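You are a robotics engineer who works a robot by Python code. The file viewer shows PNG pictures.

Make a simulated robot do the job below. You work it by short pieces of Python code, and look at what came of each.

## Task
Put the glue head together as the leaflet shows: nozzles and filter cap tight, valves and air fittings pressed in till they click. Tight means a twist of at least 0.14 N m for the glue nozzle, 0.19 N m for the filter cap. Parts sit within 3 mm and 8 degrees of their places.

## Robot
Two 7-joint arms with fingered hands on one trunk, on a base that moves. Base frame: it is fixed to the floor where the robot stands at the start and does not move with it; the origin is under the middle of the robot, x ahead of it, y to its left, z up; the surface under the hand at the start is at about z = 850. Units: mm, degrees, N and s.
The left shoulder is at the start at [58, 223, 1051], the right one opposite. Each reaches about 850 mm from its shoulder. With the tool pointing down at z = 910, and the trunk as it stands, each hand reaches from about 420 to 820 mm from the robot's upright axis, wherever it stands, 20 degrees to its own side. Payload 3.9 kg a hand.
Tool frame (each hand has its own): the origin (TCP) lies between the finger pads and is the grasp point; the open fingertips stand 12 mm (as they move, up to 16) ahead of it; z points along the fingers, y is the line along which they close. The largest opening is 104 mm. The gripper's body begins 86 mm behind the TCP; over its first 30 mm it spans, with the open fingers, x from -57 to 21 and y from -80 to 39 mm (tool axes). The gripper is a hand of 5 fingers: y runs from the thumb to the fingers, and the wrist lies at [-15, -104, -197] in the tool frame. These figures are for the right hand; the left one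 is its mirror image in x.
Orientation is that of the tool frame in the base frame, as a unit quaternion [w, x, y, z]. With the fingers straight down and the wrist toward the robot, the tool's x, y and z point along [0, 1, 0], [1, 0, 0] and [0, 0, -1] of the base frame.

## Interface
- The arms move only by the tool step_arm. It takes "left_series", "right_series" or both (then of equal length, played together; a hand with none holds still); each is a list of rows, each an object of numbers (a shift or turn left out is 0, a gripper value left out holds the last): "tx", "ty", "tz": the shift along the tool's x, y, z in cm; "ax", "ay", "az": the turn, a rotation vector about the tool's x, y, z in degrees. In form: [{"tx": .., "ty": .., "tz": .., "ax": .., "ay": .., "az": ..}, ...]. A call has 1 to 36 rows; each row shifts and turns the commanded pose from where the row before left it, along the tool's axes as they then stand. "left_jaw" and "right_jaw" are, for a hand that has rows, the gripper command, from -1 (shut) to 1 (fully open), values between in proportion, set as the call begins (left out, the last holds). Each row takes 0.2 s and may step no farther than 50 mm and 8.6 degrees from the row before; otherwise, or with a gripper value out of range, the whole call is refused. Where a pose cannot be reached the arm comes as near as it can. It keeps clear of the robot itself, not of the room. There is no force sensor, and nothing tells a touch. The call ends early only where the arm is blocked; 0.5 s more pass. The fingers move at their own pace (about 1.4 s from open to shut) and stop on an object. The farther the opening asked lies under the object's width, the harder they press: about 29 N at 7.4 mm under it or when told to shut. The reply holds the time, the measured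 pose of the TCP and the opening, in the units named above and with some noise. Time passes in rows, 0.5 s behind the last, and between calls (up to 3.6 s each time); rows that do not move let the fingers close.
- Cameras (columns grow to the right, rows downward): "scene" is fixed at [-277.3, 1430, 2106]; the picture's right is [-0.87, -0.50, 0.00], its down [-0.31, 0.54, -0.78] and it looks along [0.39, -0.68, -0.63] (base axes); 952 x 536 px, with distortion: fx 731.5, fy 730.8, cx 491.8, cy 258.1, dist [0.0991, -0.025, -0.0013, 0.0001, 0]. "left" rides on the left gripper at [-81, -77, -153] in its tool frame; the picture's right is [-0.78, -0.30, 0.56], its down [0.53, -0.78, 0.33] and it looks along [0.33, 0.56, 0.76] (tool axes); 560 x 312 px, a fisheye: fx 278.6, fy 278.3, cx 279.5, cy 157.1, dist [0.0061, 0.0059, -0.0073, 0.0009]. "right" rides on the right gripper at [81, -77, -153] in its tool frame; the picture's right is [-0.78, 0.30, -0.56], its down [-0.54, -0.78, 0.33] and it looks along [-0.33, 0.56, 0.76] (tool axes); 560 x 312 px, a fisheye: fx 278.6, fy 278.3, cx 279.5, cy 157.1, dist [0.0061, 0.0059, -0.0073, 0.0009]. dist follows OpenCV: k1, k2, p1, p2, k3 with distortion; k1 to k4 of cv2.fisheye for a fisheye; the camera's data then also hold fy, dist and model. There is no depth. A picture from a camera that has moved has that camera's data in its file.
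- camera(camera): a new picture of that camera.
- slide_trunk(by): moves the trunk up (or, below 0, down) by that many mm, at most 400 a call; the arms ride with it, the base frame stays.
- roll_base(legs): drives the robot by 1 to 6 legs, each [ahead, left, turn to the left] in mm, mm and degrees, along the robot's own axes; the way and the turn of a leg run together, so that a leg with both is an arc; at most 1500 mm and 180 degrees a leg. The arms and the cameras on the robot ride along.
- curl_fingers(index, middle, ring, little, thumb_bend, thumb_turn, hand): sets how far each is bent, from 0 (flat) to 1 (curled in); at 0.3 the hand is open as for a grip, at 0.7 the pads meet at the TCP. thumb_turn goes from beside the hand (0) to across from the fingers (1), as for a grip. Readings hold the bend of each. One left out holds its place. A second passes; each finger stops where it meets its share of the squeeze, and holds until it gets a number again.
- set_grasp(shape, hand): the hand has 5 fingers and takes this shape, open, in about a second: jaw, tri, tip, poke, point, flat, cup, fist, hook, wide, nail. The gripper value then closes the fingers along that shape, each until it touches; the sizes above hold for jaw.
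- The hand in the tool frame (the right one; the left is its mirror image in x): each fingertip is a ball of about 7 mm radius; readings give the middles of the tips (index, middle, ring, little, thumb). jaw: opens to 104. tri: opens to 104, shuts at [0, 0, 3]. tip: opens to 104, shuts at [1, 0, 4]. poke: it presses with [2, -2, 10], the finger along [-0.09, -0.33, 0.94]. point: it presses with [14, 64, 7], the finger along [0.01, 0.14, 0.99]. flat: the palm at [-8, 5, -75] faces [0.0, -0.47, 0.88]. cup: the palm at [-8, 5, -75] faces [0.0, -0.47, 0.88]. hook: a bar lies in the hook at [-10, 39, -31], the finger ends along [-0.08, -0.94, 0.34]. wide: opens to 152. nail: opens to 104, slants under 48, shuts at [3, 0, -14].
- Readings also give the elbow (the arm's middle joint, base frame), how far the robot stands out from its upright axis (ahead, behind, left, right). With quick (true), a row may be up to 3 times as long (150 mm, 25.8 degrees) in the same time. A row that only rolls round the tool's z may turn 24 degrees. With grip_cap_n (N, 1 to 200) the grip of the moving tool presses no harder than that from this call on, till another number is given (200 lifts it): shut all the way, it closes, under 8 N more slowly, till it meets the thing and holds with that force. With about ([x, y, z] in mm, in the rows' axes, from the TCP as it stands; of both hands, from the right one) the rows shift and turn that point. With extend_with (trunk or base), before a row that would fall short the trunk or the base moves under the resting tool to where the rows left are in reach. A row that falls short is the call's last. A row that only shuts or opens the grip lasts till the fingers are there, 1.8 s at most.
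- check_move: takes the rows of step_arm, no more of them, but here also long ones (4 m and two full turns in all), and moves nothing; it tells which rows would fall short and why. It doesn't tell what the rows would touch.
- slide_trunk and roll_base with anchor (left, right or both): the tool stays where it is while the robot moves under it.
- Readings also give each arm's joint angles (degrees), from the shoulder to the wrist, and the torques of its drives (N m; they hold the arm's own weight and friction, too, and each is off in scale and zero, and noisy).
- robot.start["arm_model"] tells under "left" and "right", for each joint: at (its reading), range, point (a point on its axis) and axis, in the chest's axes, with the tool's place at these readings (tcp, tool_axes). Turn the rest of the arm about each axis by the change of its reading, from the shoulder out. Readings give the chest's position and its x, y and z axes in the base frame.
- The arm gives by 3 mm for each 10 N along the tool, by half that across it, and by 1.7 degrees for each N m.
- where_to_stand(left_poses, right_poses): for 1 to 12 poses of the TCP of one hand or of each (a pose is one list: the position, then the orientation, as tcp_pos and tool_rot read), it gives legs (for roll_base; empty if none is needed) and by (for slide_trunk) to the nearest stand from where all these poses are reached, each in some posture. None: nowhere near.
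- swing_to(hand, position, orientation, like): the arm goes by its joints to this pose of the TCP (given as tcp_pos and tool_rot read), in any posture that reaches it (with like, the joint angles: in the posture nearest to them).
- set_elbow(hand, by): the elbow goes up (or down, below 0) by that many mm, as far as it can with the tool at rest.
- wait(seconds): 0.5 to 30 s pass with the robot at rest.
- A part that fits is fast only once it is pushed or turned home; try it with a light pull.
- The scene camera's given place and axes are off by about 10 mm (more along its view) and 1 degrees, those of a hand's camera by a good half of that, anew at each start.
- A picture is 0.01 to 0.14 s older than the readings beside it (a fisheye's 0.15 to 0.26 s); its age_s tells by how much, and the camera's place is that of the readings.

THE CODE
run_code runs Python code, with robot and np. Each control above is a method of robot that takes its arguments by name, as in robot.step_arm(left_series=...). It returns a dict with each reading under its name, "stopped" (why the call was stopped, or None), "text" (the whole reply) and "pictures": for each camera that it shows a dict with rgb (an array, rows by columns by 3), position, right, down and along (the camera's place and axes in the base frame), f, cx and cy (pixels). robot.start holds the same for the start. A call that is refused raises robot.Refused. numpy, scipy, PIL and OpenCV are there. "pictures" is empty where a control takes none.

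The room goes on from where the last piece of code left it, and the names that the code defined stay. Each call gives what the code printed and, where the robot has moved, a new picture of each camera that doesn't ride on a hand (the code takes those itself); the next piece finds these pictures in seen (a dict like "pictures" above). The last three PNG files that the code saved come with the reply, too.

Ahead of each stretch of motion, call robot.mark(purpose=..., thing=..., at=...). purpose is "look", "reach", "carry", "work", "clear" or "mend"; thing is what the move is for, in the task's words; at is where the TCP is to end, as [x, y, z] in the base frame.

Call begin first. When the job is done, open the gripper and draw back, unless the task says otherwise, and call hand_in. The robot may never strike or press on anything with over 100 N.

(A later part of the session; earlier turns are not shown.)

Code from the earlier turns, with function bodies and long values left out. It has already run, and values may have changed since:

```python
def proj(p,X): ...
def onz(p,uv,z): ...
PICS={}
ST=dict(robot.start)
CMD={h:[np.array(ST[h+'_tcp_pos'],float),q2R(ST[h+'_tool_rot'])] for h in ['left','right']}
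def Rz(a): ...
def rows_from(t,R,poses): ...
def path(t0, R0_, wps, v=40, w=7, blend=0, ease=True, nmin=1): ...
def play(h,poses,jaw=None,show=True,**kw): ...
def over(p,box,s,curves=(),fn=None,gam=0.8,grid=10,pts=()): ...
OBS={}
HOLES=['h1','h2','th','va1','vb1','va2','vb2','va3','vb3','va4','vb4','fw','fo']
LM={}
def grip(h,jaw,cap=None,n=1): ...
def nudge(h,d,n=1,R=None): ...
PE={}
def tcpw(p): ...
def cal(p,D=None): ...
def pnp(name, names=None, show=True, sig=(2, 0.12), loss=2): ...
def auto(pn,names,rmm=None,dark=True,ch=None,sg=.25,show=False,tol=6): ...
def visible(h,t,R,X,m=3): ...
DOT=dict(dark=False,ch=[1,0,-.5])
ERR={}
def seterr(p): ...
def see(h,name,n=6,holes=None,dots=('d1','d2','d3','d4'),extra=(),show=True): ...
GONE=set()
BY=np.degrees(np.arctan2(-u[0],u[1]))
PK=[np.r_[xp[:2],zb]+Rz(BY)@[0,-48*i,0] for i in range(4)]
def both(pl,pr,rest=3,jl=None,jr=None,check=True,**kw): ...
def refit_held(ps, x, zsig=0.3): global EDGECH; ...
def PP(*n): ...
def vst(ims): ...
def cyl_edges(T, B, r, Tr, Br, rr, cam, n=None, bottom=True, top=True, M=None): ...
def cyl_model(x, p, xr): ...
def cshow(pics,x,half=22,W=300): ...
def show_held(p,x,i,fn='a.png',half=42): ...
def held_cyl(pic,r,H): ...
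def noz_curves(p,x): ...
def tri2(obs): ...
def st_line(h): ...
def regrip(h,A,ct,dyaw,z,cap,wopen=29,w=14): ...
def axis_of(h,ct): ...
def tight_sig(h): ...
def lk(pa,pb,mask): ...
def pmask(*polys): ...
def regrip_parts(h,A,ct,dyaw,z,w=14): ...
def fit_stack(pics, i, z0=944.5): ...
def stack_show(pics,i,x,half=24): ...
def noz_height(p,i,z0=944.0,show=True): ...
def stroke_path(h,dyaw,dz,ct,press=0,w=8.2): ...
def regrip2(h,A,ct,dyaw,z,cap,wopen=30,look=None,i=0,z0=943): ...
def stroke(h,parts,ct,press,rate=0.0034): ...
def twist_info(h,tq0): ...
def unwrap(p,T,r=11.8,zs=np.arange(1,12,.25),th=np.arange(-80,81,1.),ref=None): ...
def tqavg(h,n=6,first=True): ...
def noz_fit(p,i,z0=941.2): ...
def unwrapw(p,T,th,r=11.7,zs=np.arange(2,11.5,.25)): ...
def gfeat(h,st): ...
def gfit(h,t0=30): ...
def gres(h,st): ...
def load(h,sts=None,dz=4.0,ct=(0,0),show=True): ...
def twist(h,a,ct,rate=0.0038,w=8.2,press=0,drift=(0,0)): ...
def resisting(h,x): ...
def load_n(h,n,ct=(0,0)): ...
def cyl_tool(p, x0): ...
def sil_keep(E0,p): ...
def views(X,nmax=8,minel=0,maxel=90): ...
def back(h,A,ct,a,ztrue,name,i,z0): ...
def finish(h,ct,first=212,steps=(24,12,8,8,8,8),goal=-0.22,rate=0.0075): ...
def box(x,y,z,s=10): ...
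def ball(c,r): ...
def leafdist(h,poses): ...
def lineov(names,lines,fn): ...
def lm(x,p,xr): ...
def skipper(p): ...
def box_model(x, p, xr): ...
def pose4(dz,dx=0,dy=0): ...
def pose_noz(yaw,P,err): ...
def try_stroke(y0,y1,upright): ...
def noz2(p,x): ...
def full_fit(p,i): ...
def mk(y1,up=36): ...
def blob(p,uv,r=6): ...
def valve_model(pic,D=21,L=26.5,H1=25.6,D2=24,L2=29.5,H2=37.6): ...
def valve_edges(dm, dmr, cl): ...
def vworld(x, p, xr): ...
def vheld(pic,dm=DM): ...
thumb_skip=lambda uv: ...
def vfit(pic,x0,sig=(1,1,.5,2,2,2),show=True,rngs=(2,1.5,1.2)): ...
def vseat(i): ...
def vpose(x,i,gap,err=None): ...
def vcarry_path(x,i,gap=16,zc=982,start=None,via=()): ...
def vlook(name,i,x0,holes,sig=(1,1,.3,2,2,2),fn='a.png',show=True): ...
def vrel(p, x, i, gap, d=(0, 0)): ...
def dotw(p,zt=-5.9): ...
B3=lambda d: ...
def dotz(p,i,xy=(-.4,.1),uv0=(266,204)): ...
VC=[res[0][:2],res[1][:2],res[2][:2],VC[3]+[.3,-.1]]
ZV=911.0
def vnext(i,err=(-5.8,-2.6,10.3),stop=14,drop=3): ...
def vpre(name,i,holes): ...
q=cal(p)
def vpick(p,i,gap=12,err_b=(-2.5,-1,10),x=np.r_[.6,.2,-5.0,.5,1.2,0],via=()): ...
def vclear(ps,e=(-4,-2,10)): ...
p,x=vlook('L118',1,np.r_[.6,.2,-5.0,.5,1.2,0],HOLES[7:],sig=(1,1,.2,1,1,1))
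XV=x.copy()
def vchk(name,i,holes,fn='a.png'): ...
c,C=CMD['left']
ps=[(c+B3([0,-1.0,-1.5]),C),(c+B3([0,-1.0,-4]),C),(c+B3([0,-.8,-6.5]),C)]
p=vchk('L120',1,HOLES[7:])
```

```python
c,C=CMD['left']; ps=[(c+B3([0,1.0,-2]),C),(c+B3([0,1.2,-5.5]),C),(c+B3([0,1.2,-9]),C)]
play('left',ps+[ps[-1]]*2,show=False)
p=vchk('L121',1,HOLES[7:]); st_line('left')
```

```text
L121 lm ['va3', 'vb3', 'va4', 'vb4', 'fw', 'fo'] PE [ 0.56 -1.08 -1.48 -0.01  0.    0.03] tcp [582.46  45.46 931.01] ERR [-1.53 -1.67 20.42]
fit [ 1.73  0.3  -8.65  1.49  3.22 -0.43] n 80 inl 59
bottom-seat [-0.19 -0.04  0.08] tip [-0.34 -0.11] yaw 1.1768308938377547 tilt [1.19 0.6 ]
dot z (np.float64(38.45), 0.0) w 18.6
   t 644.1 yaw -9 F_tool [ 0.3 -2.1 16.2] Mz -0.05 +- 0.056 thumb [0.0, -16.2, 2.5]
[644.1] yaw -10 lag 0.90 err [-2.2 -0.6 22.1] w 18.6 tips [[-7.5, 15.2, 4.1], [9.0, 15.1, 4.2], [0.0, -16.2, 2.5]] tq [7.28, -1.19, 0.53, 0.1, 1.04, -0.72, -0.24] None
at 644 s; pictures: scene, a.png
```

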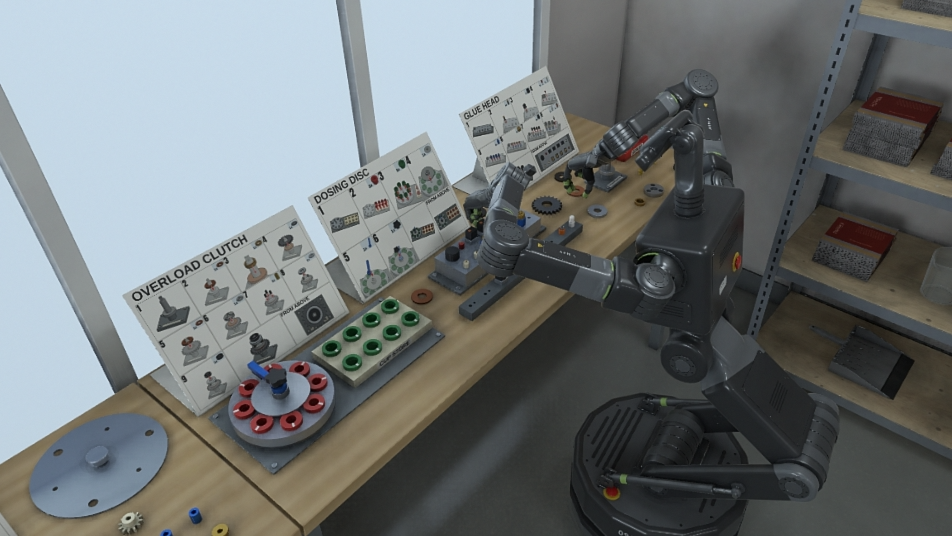

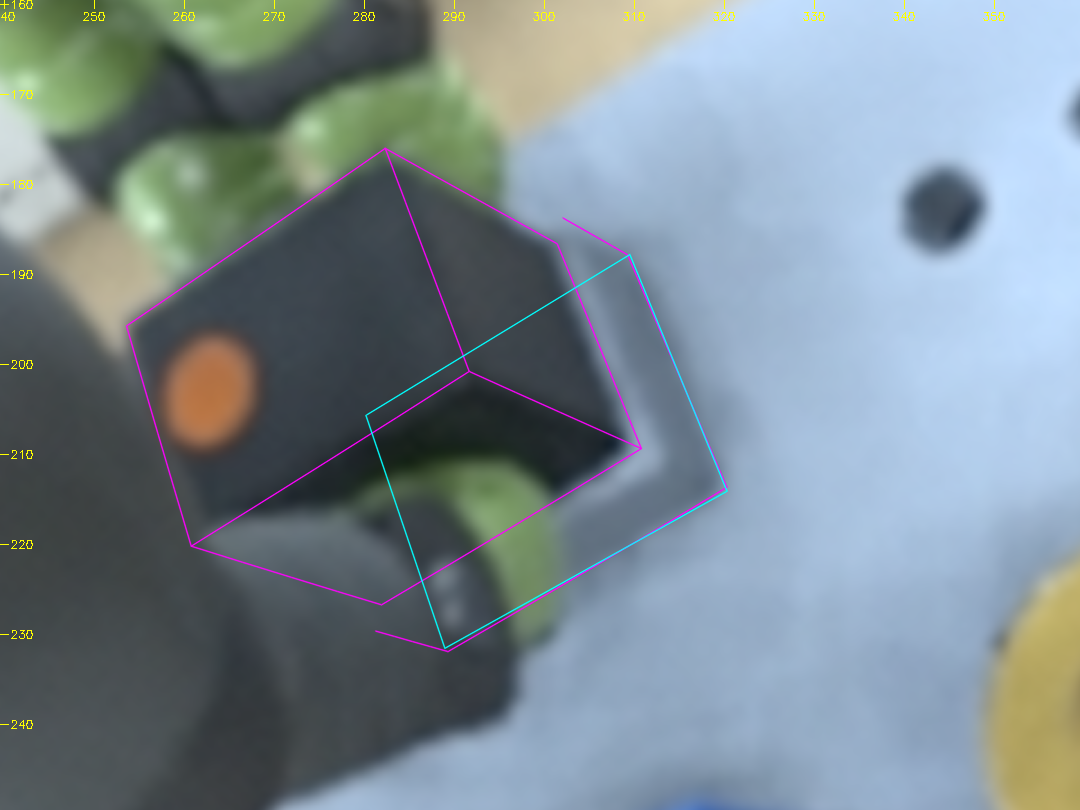

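```python
ps=nudge('left',[0,0,16],3); play('left',ps+[ps[-1]]*2,show=False)
p=vchk('L122',1,HOLES[7:]); st_line('left')
```

```text
L122 lm ['va3', 'vb3', 'va4', 'vb4', 'fw', 'fo'] PE [ 0.83 -0.39 -0.35 -0.03  0.01  0.1 ] tcp [582.46  45.91 933.54] ERR [-1.53 -1.23  6.96]
fit [ 1.21 -0.13 -6.85  1.9   2.4  -0.58] n 81 inl 59
bottom-seat [-0.47 -0.    0.81] tip [-0.6  -0.04] yaw 1.5200800052670216 tilt [1.07 0.35]
dot z (np.float64(38.87), 0.12) w 17.0
   t 645.5 yaw -9 F_tool [ 2.3 -2.2 -8.5] Mz 0.046 +- 0.056 thumb [0.3, -16.2, 2.6]
[645.5] yaw -10 lag 0.74 err [-1.9 -0.5  7.5] w 17.0 tips [[-7.5, 15.2, 4.1], [9.0, 15.1, 4.2], [0.3, -16.2, 2.6]] tq [20.23, 1.67, 9.23, -2.71, -1.17, 0.06, -0.02] None
at 645 s; pictures: scene, a.png
```

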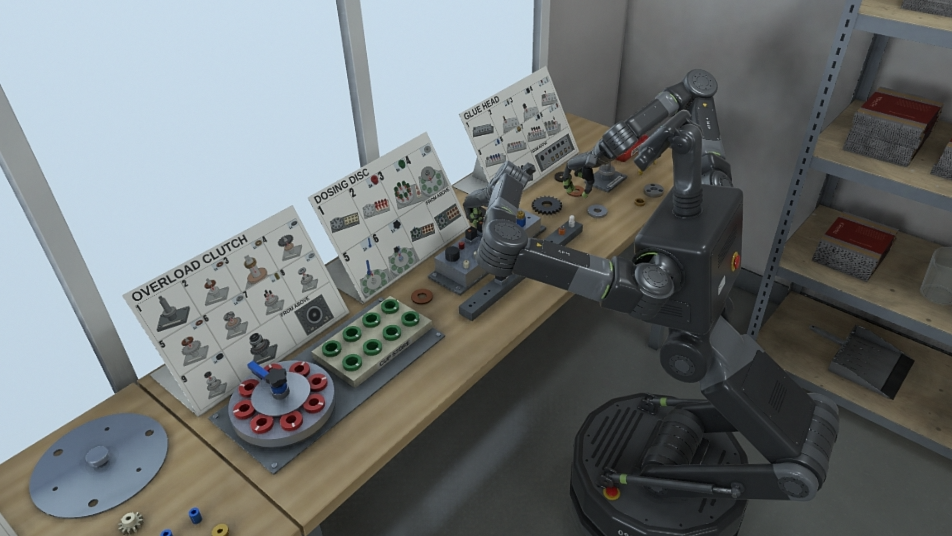

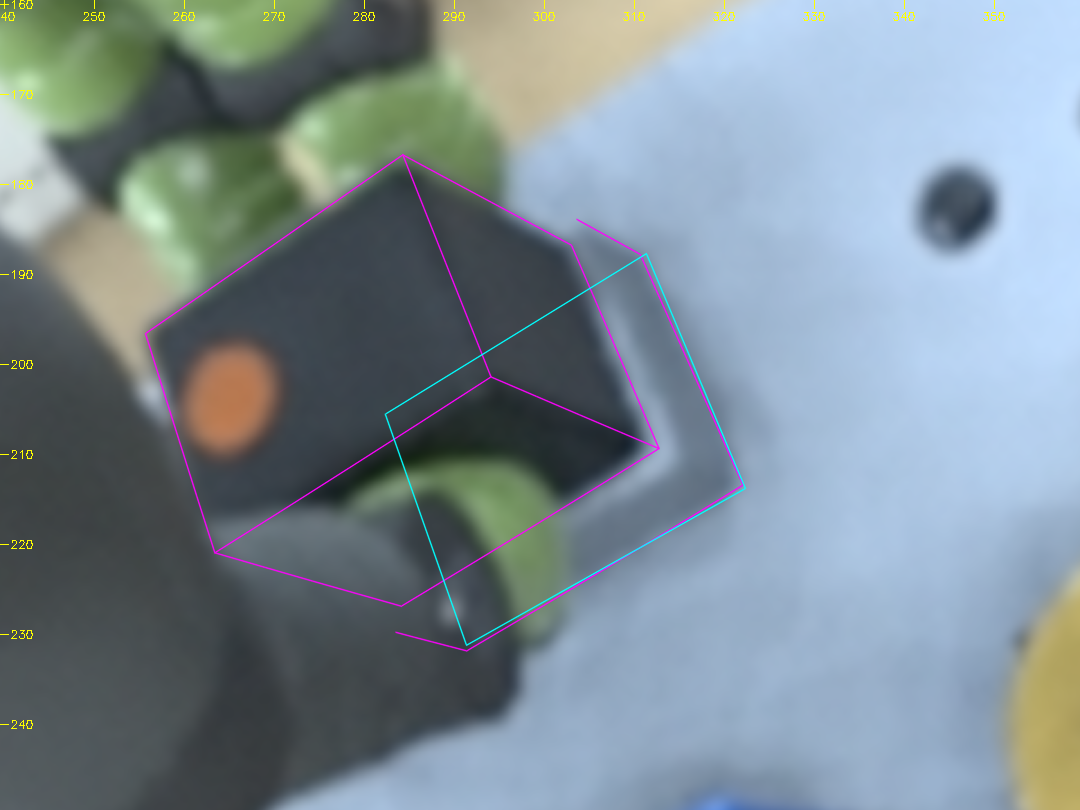

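```python
vnext(2,err=(-5.5,-2.2,10.6),drop=4)
p=vpre('L123',2,['hA','hB']+HOLES[7:])
```

```text
w 30.2
[650.1] left tcp [453.3 170.6 919.1] ypr [-8.76  0.07  0.09] err [-3.76 -1.7  10.2 ] rerr [ 0.07 -0.09  0.94] w 34.8 stopped None
    q [123.9, 56.2, -102.8, 130.5, 70.3, -72.1, 70.0] tq [10.59, -2.48, 6.13, -2.05, -0.59, 0.21, -0.02]
L123 lm ['hA', 'hB', 'd3', 'd4'] PE [-1.16 -0.08  1.21 -0.05 -0.01  0.03] tcp [451.76 170.76 919.36] ERR [-5.29 -1.54 10.46]
valve top in tool [-0.38 -0.71  8.36]
at 650 s; pictures: scene, a.png, b.png
```

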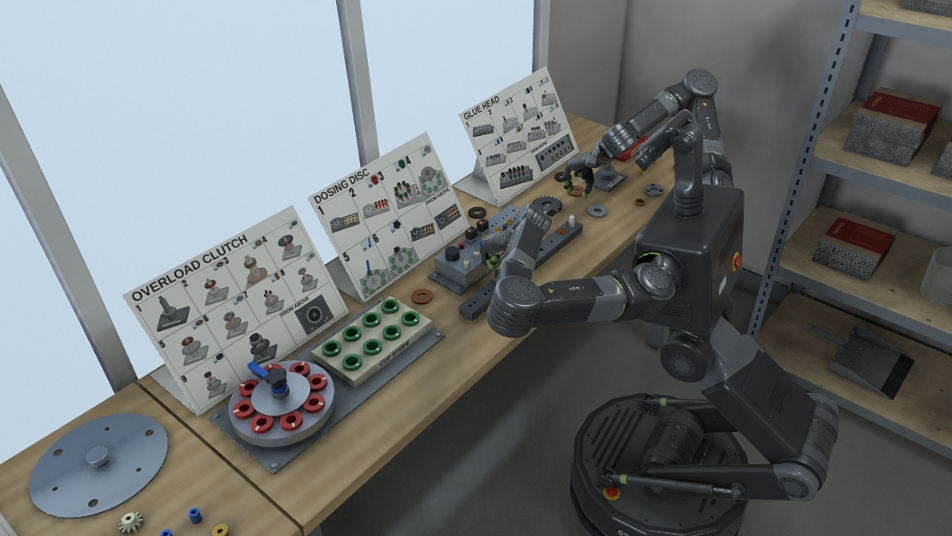

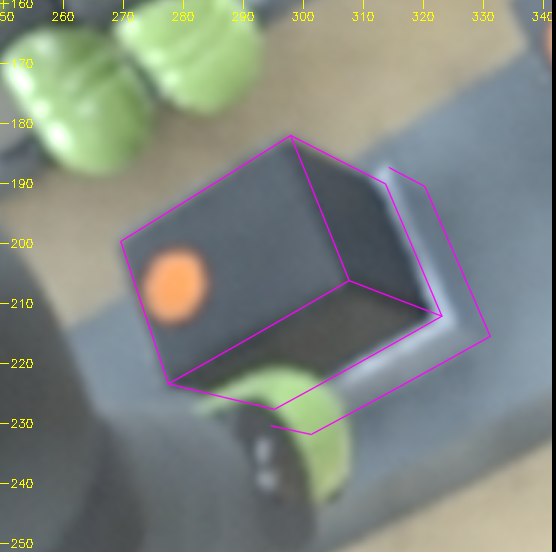

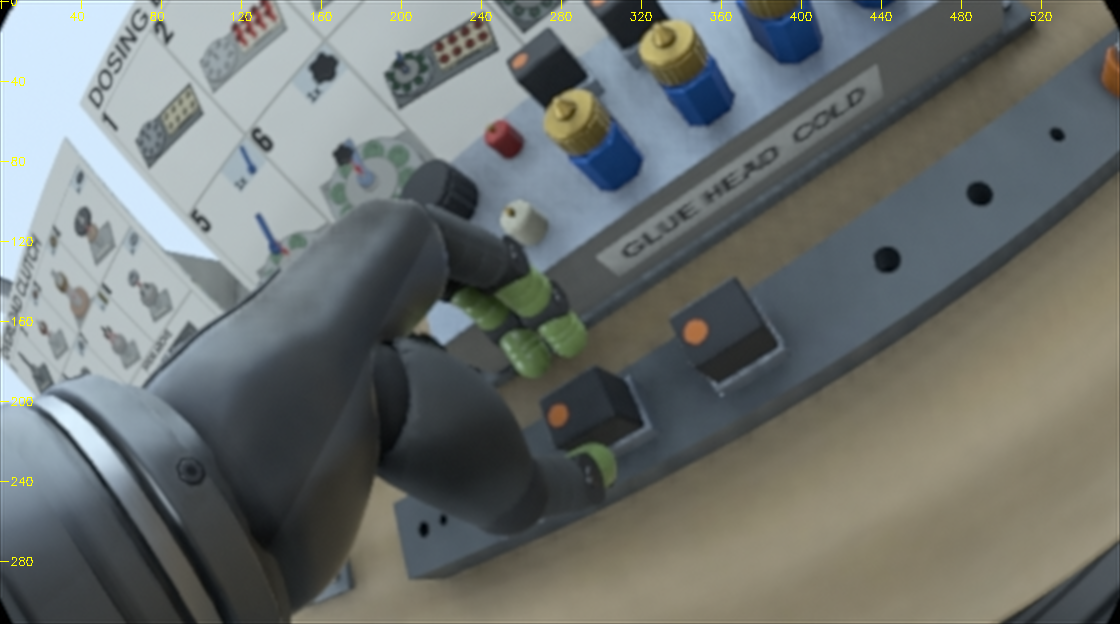

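```python
q=cal(p); LM['tC']=onz(q,blob(p,(528.5,67),6),874.5)[0]; print(LM['tC'])
def vpick(p,i,gap=11.5,err_b=(-1.8,-1.3,10),x=np.r_[1.0,0,-6.0,.8,1.4,0]):
    h='left'; t,R=tcpw(p); c,C=CMD[h]; tg=np.r_[VC[i],ZV]-R@np.array([-.2,-.6,-4.3]); cn=c+(tg-t)
    down=path(c,C,[(cn,C)],v=8); c=cn
    ps=[(c+[0,0,z],C) for z in (3,9,19,34)]
    t,R=vpose(x,i,gap,err=err_b); R=Rz(-.7)@R
    z=1003-10; d=(t-c)*[1,1,0]; u=d/np.linalg.norm(d)
    ps+=path(*ps[-1],[(np.r_[c[:2],z]+u*16,C),(np.r_[t[:2],z]-u*4,R),(t+[0,0,18],R)],v=33,w=7,blend=.8)
    ps+=[(t+[0,0,9],R),(t+[0,0,3],R),(t,R)]
    cl=vclear(ps); print(cl)
    r=robot.check_move(left_series=rows_from(*CMD[h],down+ps))['text']
    if not r.startswith('every') or min(cl[:4])<8: print(r); return
    play(h,down,show=False); grip(h,12/52-1,cap=16,n=1)
    if not 15<ST['left_width']<21: print('odd width'); return
    robot.mark(purpose='carry',thing='black valve',at=(vseat(i)+[0,0,31.5]).round().tolist())
    GONE.add(f'd{i+1}'); play(h,ps+[ps[-1]]*3); return ps
ps=vpick(p,2)
if ps:
    p,x=vlook('L124',2,np.r_[1.0,0,-6.0,.8,1.4,0],HOLES[9:],sig=(1,1,1,1,1,1)); print('dot',blob(p,(266,203.7),8,False,DOT['ch']),dotz(p,2)); load('left')
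    over(cal(p),(0,0,560,312),2,fn='b.png',grid=40)
```

```text
[416.29 -47.36 874.5 ]
[np.float64(11.0), np.float64(11.0), np.float64(11.0), np.float64(42.3), np.float64(60.8), np.float64(32.0), np.float64(32.2)]
[652.4] grip left 17.8 [[-7.5, 15.0, 4.4], [9.2, 14.6, 3.2], [0.1, -17.0, 1.5]] None
[657.6] left tcp [575.4  -0.4 943.6] ypr [-9.91  1.53  0.21] err [-0.93 -0.34  8.51] rerr [ 0.19 -0.16  0.63] w 17.8 stopped None
    q [121.7, 19.6, -101.2, 93.9, 74.2, -69.1, 69.8] tq [16.55, 0.31, 6.89, -2.75, -0.56, 0.18, -0.07]
L124 lm ['va4', 'vb4', 'fw', 'fo'] PE [ 1.9  -0.68 -0.69  0.   -0.   -0.02] tcp [576.02  -0.49 943.41] ERR [-0.31 -0.42  8.32]
fit [ 0.51 -0.36 -6.48  0.87  1.77  0.26] n 89 inl 74
bottom-seat [ 0.68  0.86 10.29] tip [0.62 0.91] yaw 0.10859801579827888 tilt [ 0.46 -0.42]
dot [265.27 203.67] (np.float64(50.37), 0.03)
   t 657.6 yaw -10 F_tool [ 0.3 -0.7 -0.8] Mz -0.039 +- 0.055 thumb [0.1, -17.0, 1.5]
at 658 s; pictures: scene, a.png, b.png
```

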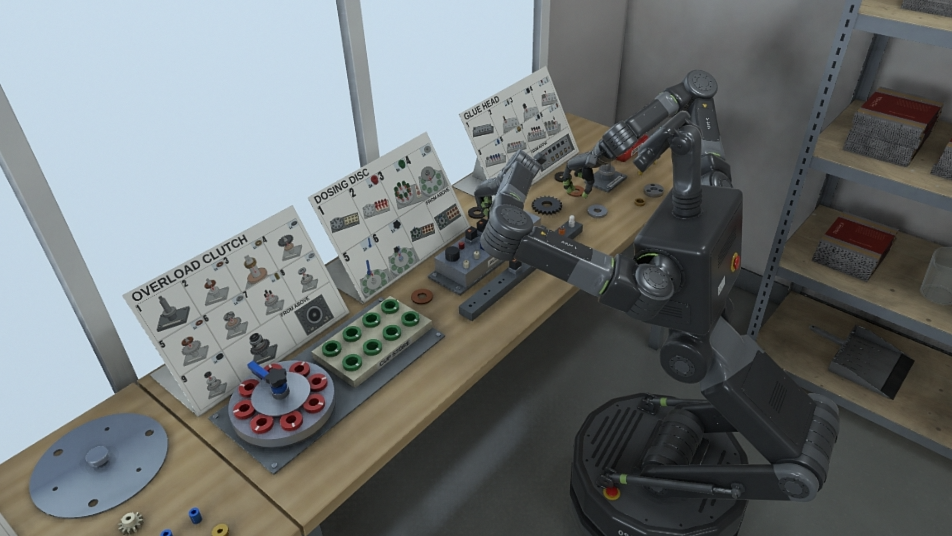

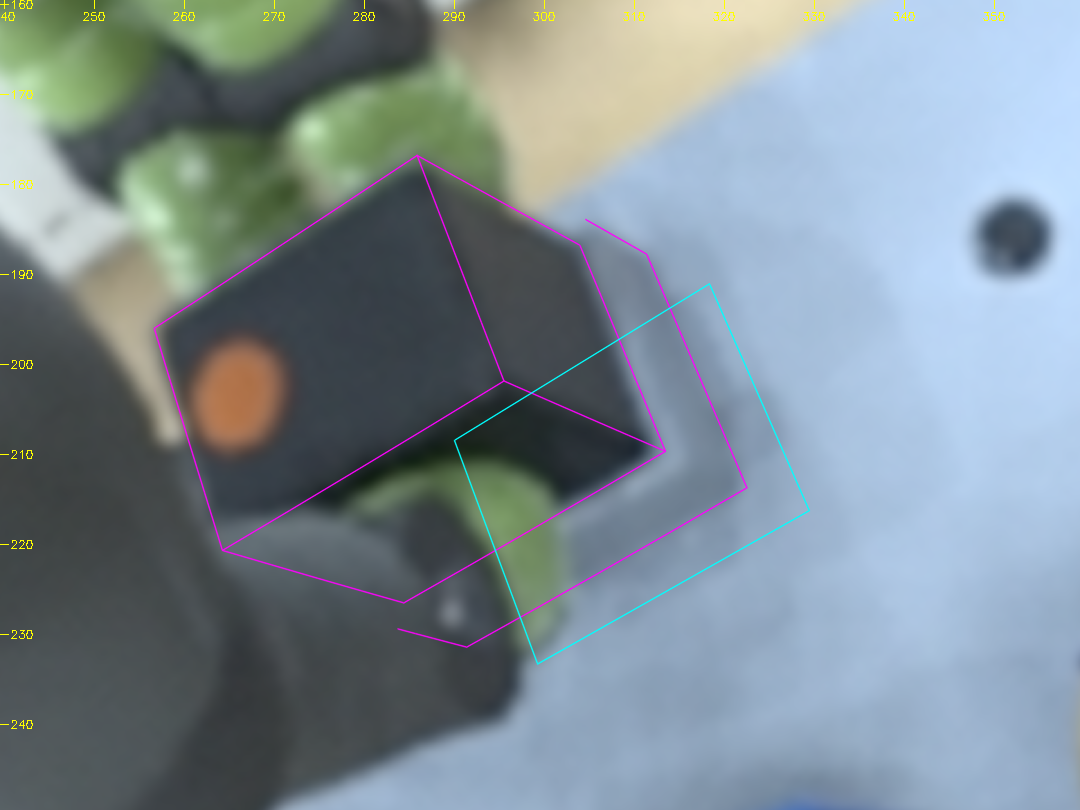

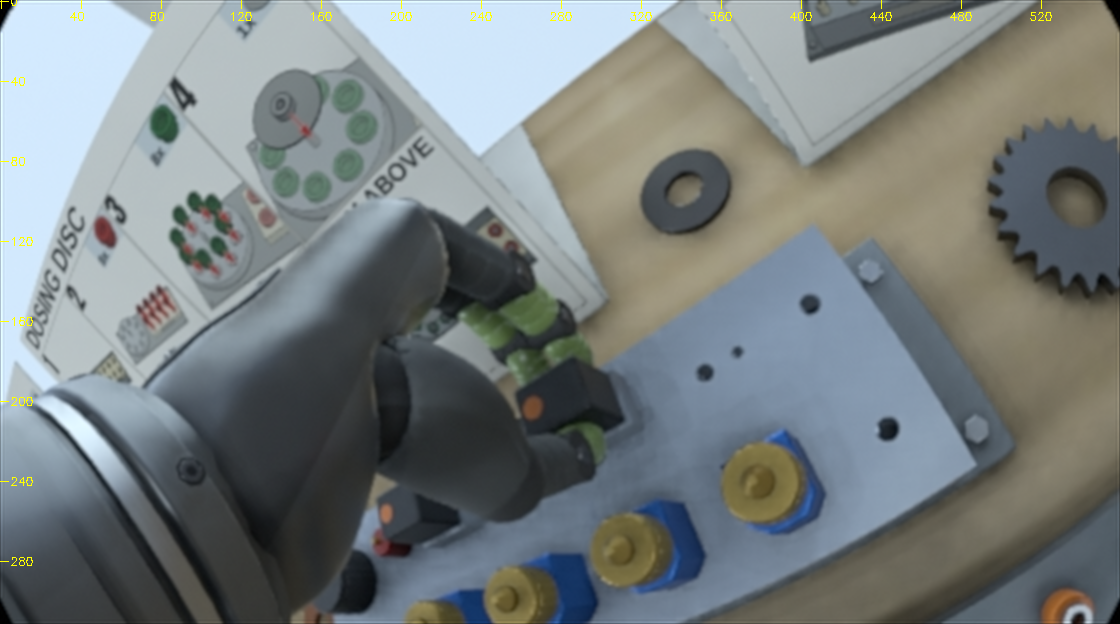

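```python
XV=x.copy()
c,C=CMD['left']; ps=[(c+B3([-.9,-1.3,-z]),C) for z in (1,3.5,6,8)]
play('left',ps+[ps[-1]]*2,show=False)
p=vchk('L125',2,HOLES[9:]); st_line('left')
```

```text
L125 lm ['va4', 'vb4', 'fw', 'fo'] PE [ 1.    0.61 -0.69  0.    0.    0.03] tcp [574.86  -1.94 938.95] ERR [-0.38 -0.73 11.86]
fit [ 0.4  -0.4  -6.88  1.81  1.43  0.54] n 90 inl 72
bottom-seat [ 0.08 -0.72  6.24] tip [ 0.1  -0.64] yaw 1.116891246760094 tilt [-0.18 -0.64]
dot z (np.float64(43.42), -0.58) w 17.9
   t 658.9 yaw -10 F_tool [ 0.1 -1.1  4.6] Mz -0.108 +- 0.056 thumb [-0.3, -17.6, 3.1]
[658.9] yaw -11 lag 0.72 err [-1.3 -0.2 12.8] w 17.9 tips [[-7.5, 15.0, 4.4], [9.2, 14.6, 3.2], [-0.3, -17.6, 3.1]] tq [13.41, 0.01, 5.13, -1.97, -0.01, -0.01, -0.17] None
at 659 s; pictures: scene, a.png
```

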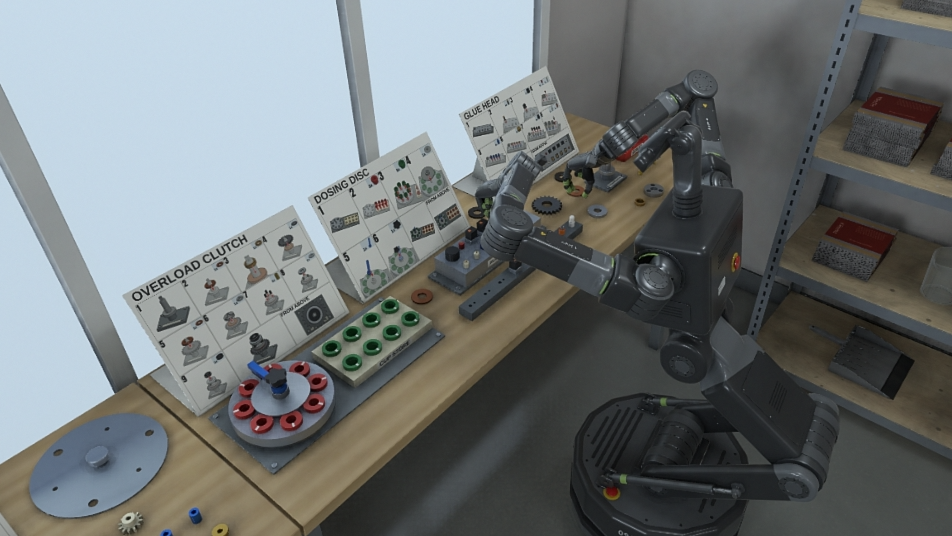

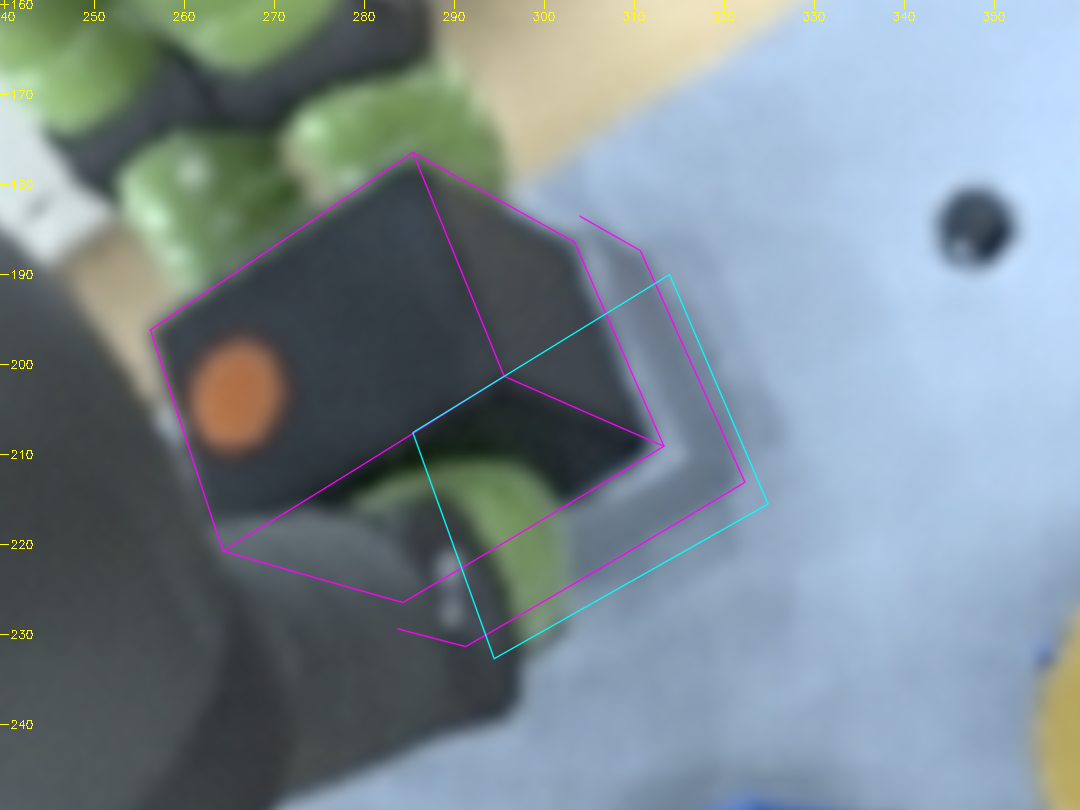

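```python
robot.mark(purpose='work',thing='third black valve',at=[575,-1,932])
c,C=CMD['left']; ps=[(c+B3([0,.8,-z]),C) for z in (2,5,8.5,12,15)]
play('left',ps+[ps[-1]]*2,show=False)
p=vchk('L126',2,HOLES[9:]); st_line('left')
```

```text
L126 lm ['va4', 'vb4', 'fw', 'fo'] PE [ 0.84  0.79 -1.31  0.    0.    0.02] tcp [575.24  -1.65 931.72] ERR [-0.12 -1.24 19.63]
fit [ 0.66  0.02 -8.07  1.83  2.98 -0.43] n 80 inl 60
bottom-seat [ 0.   -0.79  0.2 ] tip [-0.11 -0.85] yaw 1.0592259554208452 tilt [0.98 0.46]
dot z (np.float64(38.08), -0.66) w 18.8
   t 660.4 yaw -10 F_tool [-0.4 -2.3 17.1] Mz -0.068 +- 0.056 thumb [-0.2, -16.0, 2.5]
[660.4] yaw -11 lag 0.63 err [-0.9 -0.9 20.9] w 18.8 tips [[-7.5, 15.0, 4.4], [9.2, 14.6, 3.2], [-0.2, -16.0, 2.5]] tq [6.84, -1.19, 0.6, 0.44, 1.26, -0.53, -0.24] None
at 660 s; pictures: scene, a.png
```

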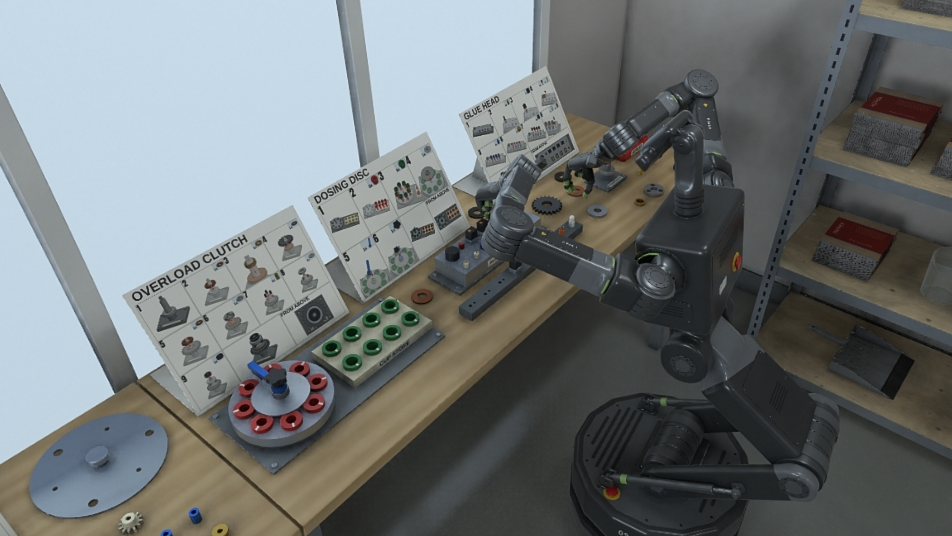

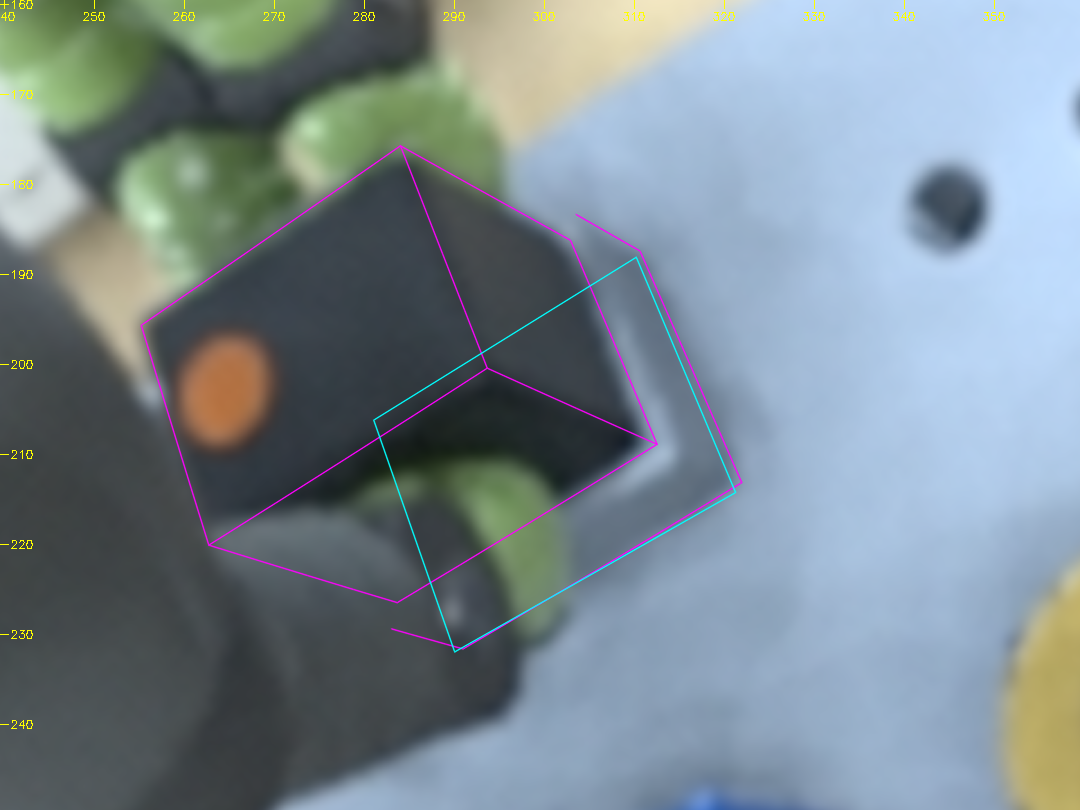

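```python
ps=nudge('left',[0,0,15.5],3); play('left',ps+[ps[-1]]*2,show=False)
p=vchk('L127',2,HOLES[9:]); st_line('left')
r=see('right','R79',holes=['va4','vb4','fw','fo','hA','hB','tC'],dots=())
pl_=PICS['L124']
for nm,ul,ur in (('bR1',(435,135),(204,74)),('bR2',(488,214),(165.5,126.5))):
    a=blob(pl_,ul,8,False); b=blob(r,ur,7,False); print(nm,a,b)
    try: print(tri2([(cal(pl_),a),(cal(r),b)]))
    except Exception as e: print(e)
over(cal(r),(0,0,560,312),2,fn='b.png',grid=40)
```

```text
L127 lm ['va4', 'vb4', 'fw', 'fo'] PE [ 1.57 -0.46 -1.97  0.   -0.    0.  ] tcp [574.88  -1.39 933.6 ] ERR [-0.49 -0.97  6.01]
fit [ 0.31 -0.2  -6.54  1.93  1.87 -0.65] n 88 inl 66
bottom-seat [-0.19 -0.92  0.54] tip [-0.26 -0.96] yaw 1.2026746891800988 tilt [0.51 0.35]
dot z (np.float64(37.81), -0.64) w 17.4
   t 661.7 yaw -10 F_tool [ 0.9 -3.7 -6.1] Mz 0.061 +- 0.055 thumb [-1.2, -16.1, 2.5]
[661.7] yaw -11 lag 0.56 err [-1.3 -0.8  7.4] w 17.4 tips [[-7.5, 15.0, 4.4], [8.0, 14.8, 5.1], [-1.2, -16.1, 2.5]] tq [18.56, 1.86, 8.63, -1.79, -0.61, 0.08, 0.01] None
R79 lm ['va4', 'vb4', 'fw', 'fo', 'hB', 'tC'] PE [ 2.07  0.66 -0.92 -0.06 -0.09  0.2 ] tcp [ 415.19 -198.59  955.2 ] ERR [ 5.19 -7.59  8.2 ]
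bR1 [434.45 134.45] [203.73  72.8 ]
(array([ 564.31, -124.73,  867.59]), [[1.2, -3.2], [-2.8, 0.1]])
bR2 [488.08 213.58] [164.43 125.72]
(array([ 481.39, -111.69,  872.8 ]), [[2.1, -4.2], [-3.9, -0.1]])
at 662 s; pictures: scene, a.png, b.png
```

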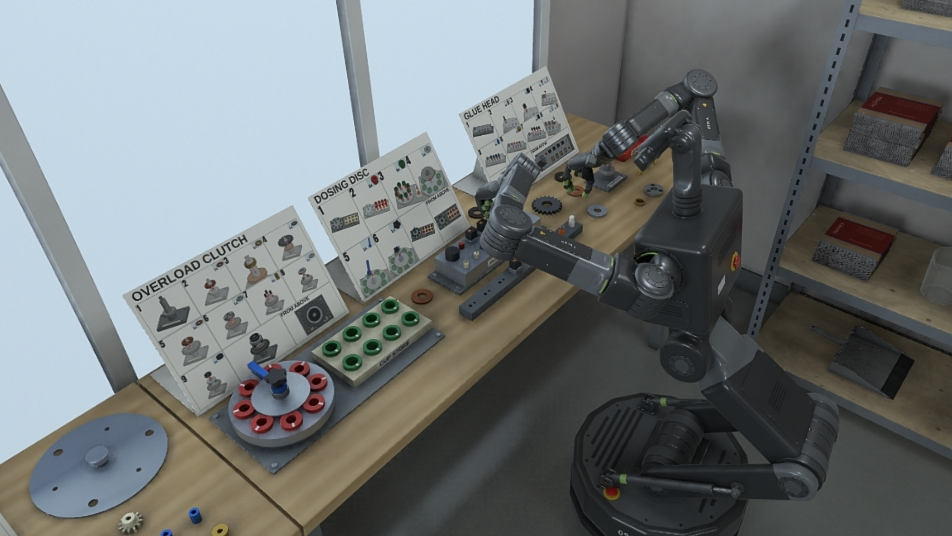

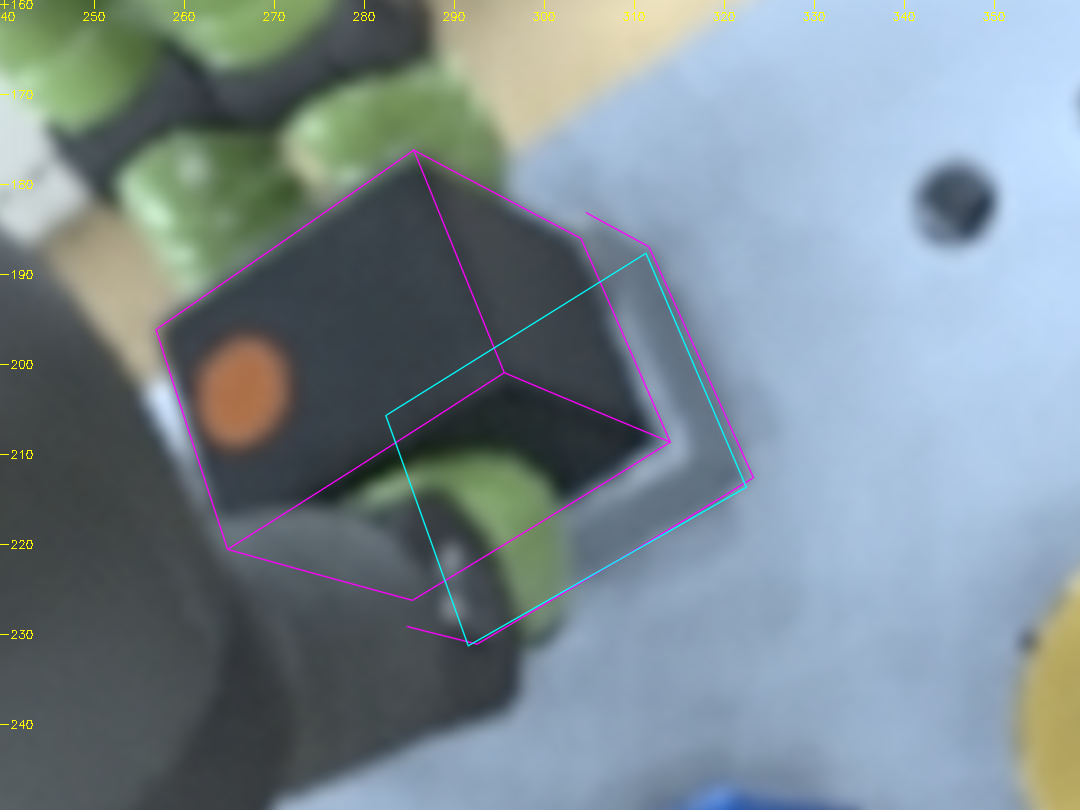

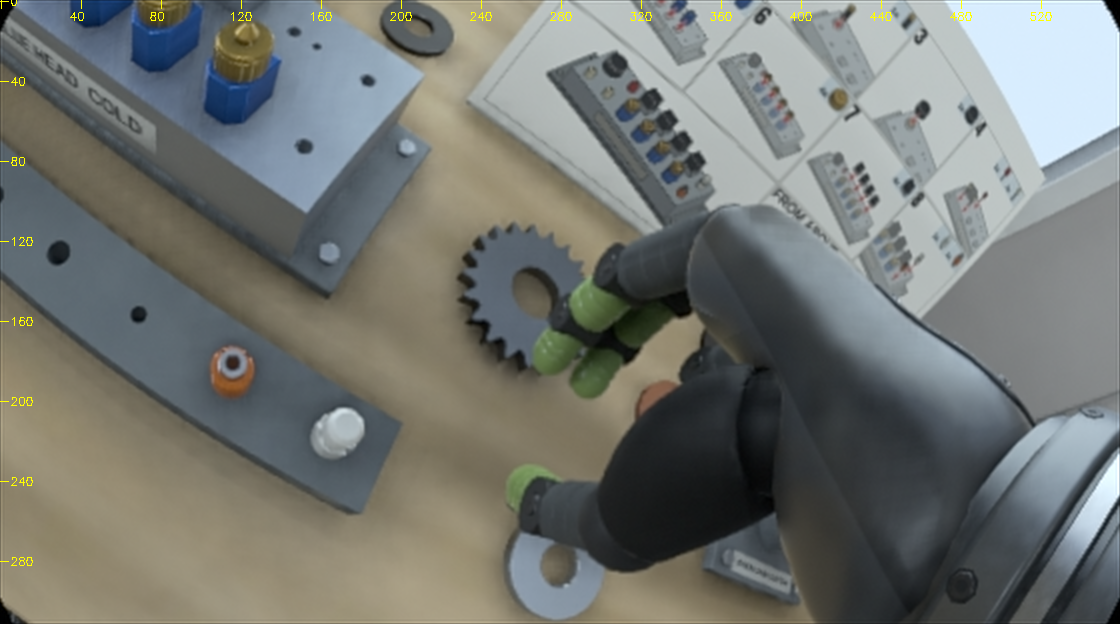

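```python
for nm,ul,ur in (('bR1',(435,135),(204,74)),('bR2',(488,214),(165.5,126.5))):
    a=blob(pl_,ul,8,False); b=blob(r,ur,7,False); X,e=tri2([(pl_,a),(r,b)]); print(nm,X,e); LM[nm]=onz(cal(pl_),a,X[2])[0]
vnext(3,err=(-4.8,-1.5,10.4),drop=3.5)
p=vpre('L128',3,['hA','hB','tC']+HOLES[9:])
```

```text
bR1 [ 570.28 -124.56  862.97] [[0.1, -0.2], [-0.2, 0.0]]
bR2 [ 487.34 -111.71  862.61] [[0.1, -0.2], [-0.2, -0.0]]
w 25.7
[665.7] left tcp [443.4 113.5 917.7] ypr [-8.92  0.15  0.17] err [-3.94 -0.7   8.6 ] rerr [ 0.15 -0.18  0.78] w 36.2 stopped None
    q [125.3, 44.9, -102.6, 130.6, 70.1, -74.7, 81.1] tq [12.26, -1.42, 6.06, -2.39, -0.58, 0.01, -0.05]
L128 lm ['hA', 'hB', 'tC', 'd4'] PE [-0.52 -2.85  0.03 -0.06 -0.02  0.14] tcp [443.74 111.43 919.51] ERR [-3.6  -2.78 10.41]
valve top in tool [ 1.36 -2.02  8.5 ]
at 666 s; pictures: scene, a.png, b.png
```

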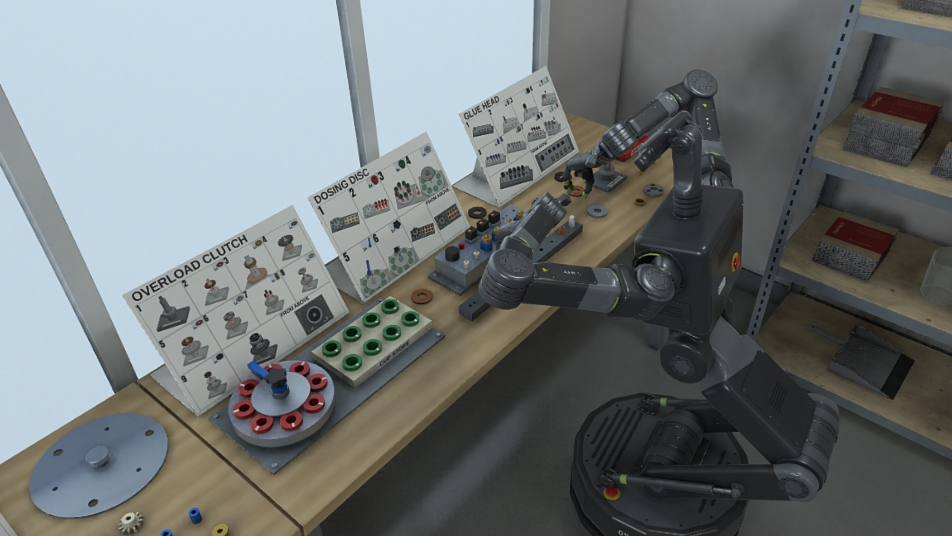

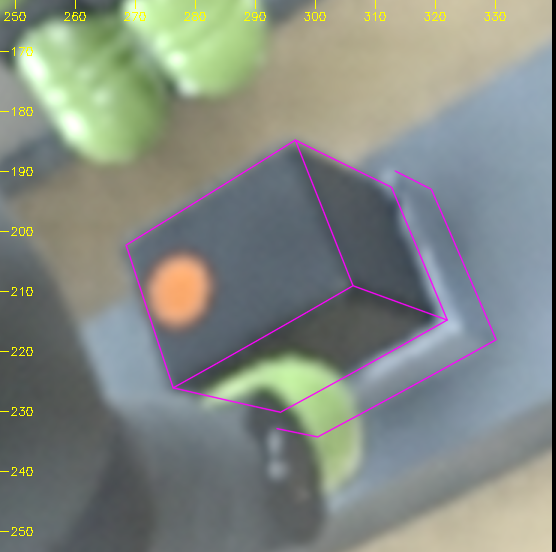

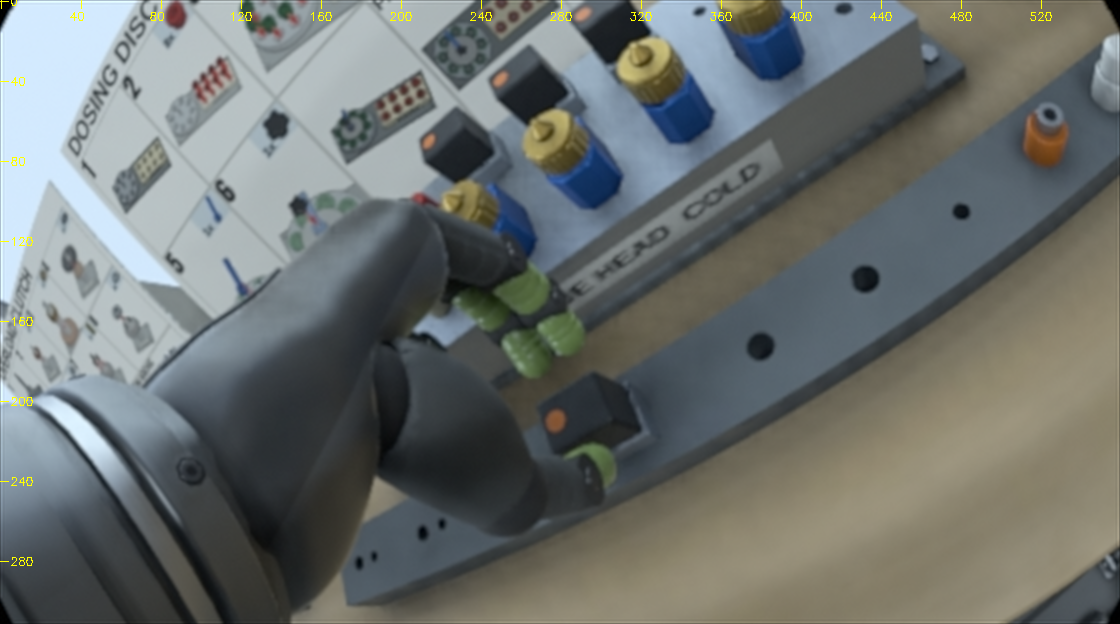

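```python
_see0=see
def see(h,name,n=6,holes=None,dots=('d1','d2','d3','d4'),extra=(),show=True):
    holes=list(HOLES if holes is None else holes); br=[k for k in holes if k.startswith('bR')]; holes=[k for k in holes if k not in br]
    p=_see0(h,name,n,holes,dots,extra,show and not br)
    if br:
        t,R=tcpw(p); auto(name,[k for k in br if visible(h,t,R,[LM[k]],7)[0]],rmm=6.2,dark=False,sg=.35); pnp(name,show=False); seterr(p); q=cal(p)
        if show: print(name,{l:(proj(q,LM[l])[0]-OBS[(n_,l)][0]).round(1).tolist() for (n_,l) in OBS if n_==name},'PE',PE[name],'tcp',tcpw(p)[0],'ERR',ERR[h])
    return p
# re-base the bolts on the way they are detected
for nm in ('bR1','bR2'):
    Xs=[]
    for pn in ('L124','L125','L126','L127'):
        auto(pn,[nm],rmm=6.2,dark=False,sg=.35); Xs.append(onz(cal(PICS[pn]),OBS.pop((pn,nm))[0],862.8)[0])
    print(nm,np.array(Xs).round(2).tolist()); LM[nm]=np.mean(Xs,0)
ps=vpick(p,3,err_b=(-.2,-.5,8.6),x=np.r_[.6,-.3,-6.3,.8,1.5,0])
H4=['fw','fo','bR1','bR2']
if ps:
    p,x=vlook('L129',3,np.r_[.6,-.3,-6.3,.8,1.5,0],H4,sig=(1,1,1,1,1,1)); print('dot',blob(p,(266,203.7),8,False,DOT['ch']),dotz(p,3)); load('left')
    over(cal(p),(0,0,560,312),2,fn='b.png',grid=40)
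```

```text
bR1 [[570.25, -124.2, 862.8], [570.22, -124.38, 862.8], [570.19, -124.35, 862.8], [570.38, -124.18, 862.8]]
bR2 [[487.26, -111.54, 862.8], [487.28, -111.47, 862.8], [487.2, -111.39, 862.8], [487.34, -111.4, 862.8]]
[np.float64(40.1), np.float64(11.0), np.float64(11.0), np.float64(10.0), np.float64(102.0), np.float64(71.7), np.float64(69.8)]
[668.2] grip left 19.1 [[-8.1, 16.4, 3.7], [7.8, 15.5, 3.9], [-1.1, -16.4, 2.3]] None
[672.6] left tcp [566.6 -47.6 945.9] ypr [-9.82  1.45  0.12] err [-1.06  0.35  9.7 ] rerr [0.13 0.02 0.72] w 18.8 stopped None
    q [122.3, 12.0, -101.8, 90.1, 74.9, -69.5, 73.8] tq [16.6, 1.9, 6.78, -2.76, -0.65, 0.12, -0.04]
L129 {'fw': [-0.1, -0.1], 'fo': [0.2, -0.1], 'bR1': [-0.5, 0.4], 'bR2': [0.1, 0.0]} PE [ 1.81 -0.93 -0.95  0.04 -0.01  0.09] tcp [567.3  -48.1  944.35] ERR [-0.37 -0.15  8.16]
fit [-1.03 -0.51 -7.24  1.66  1.57  0.52] n 89 inl 78
bottom-seat [-0.49 -0.86 11.99] tip [-0.49 -0.77] yaw 1.0815241253665313 tilt [ 0.01 -0.76]
dot [266.42 202.47] (np.float64(49.11), -0.46)
   t 672.6 yaw -10 F_tool [ 0.4 -0.6 -1.1] Mz -0.006 +- 0.055 thumb [0.1, -15.6, 1.9]
at 673 s; pictures: scene, a.png, b.png
```

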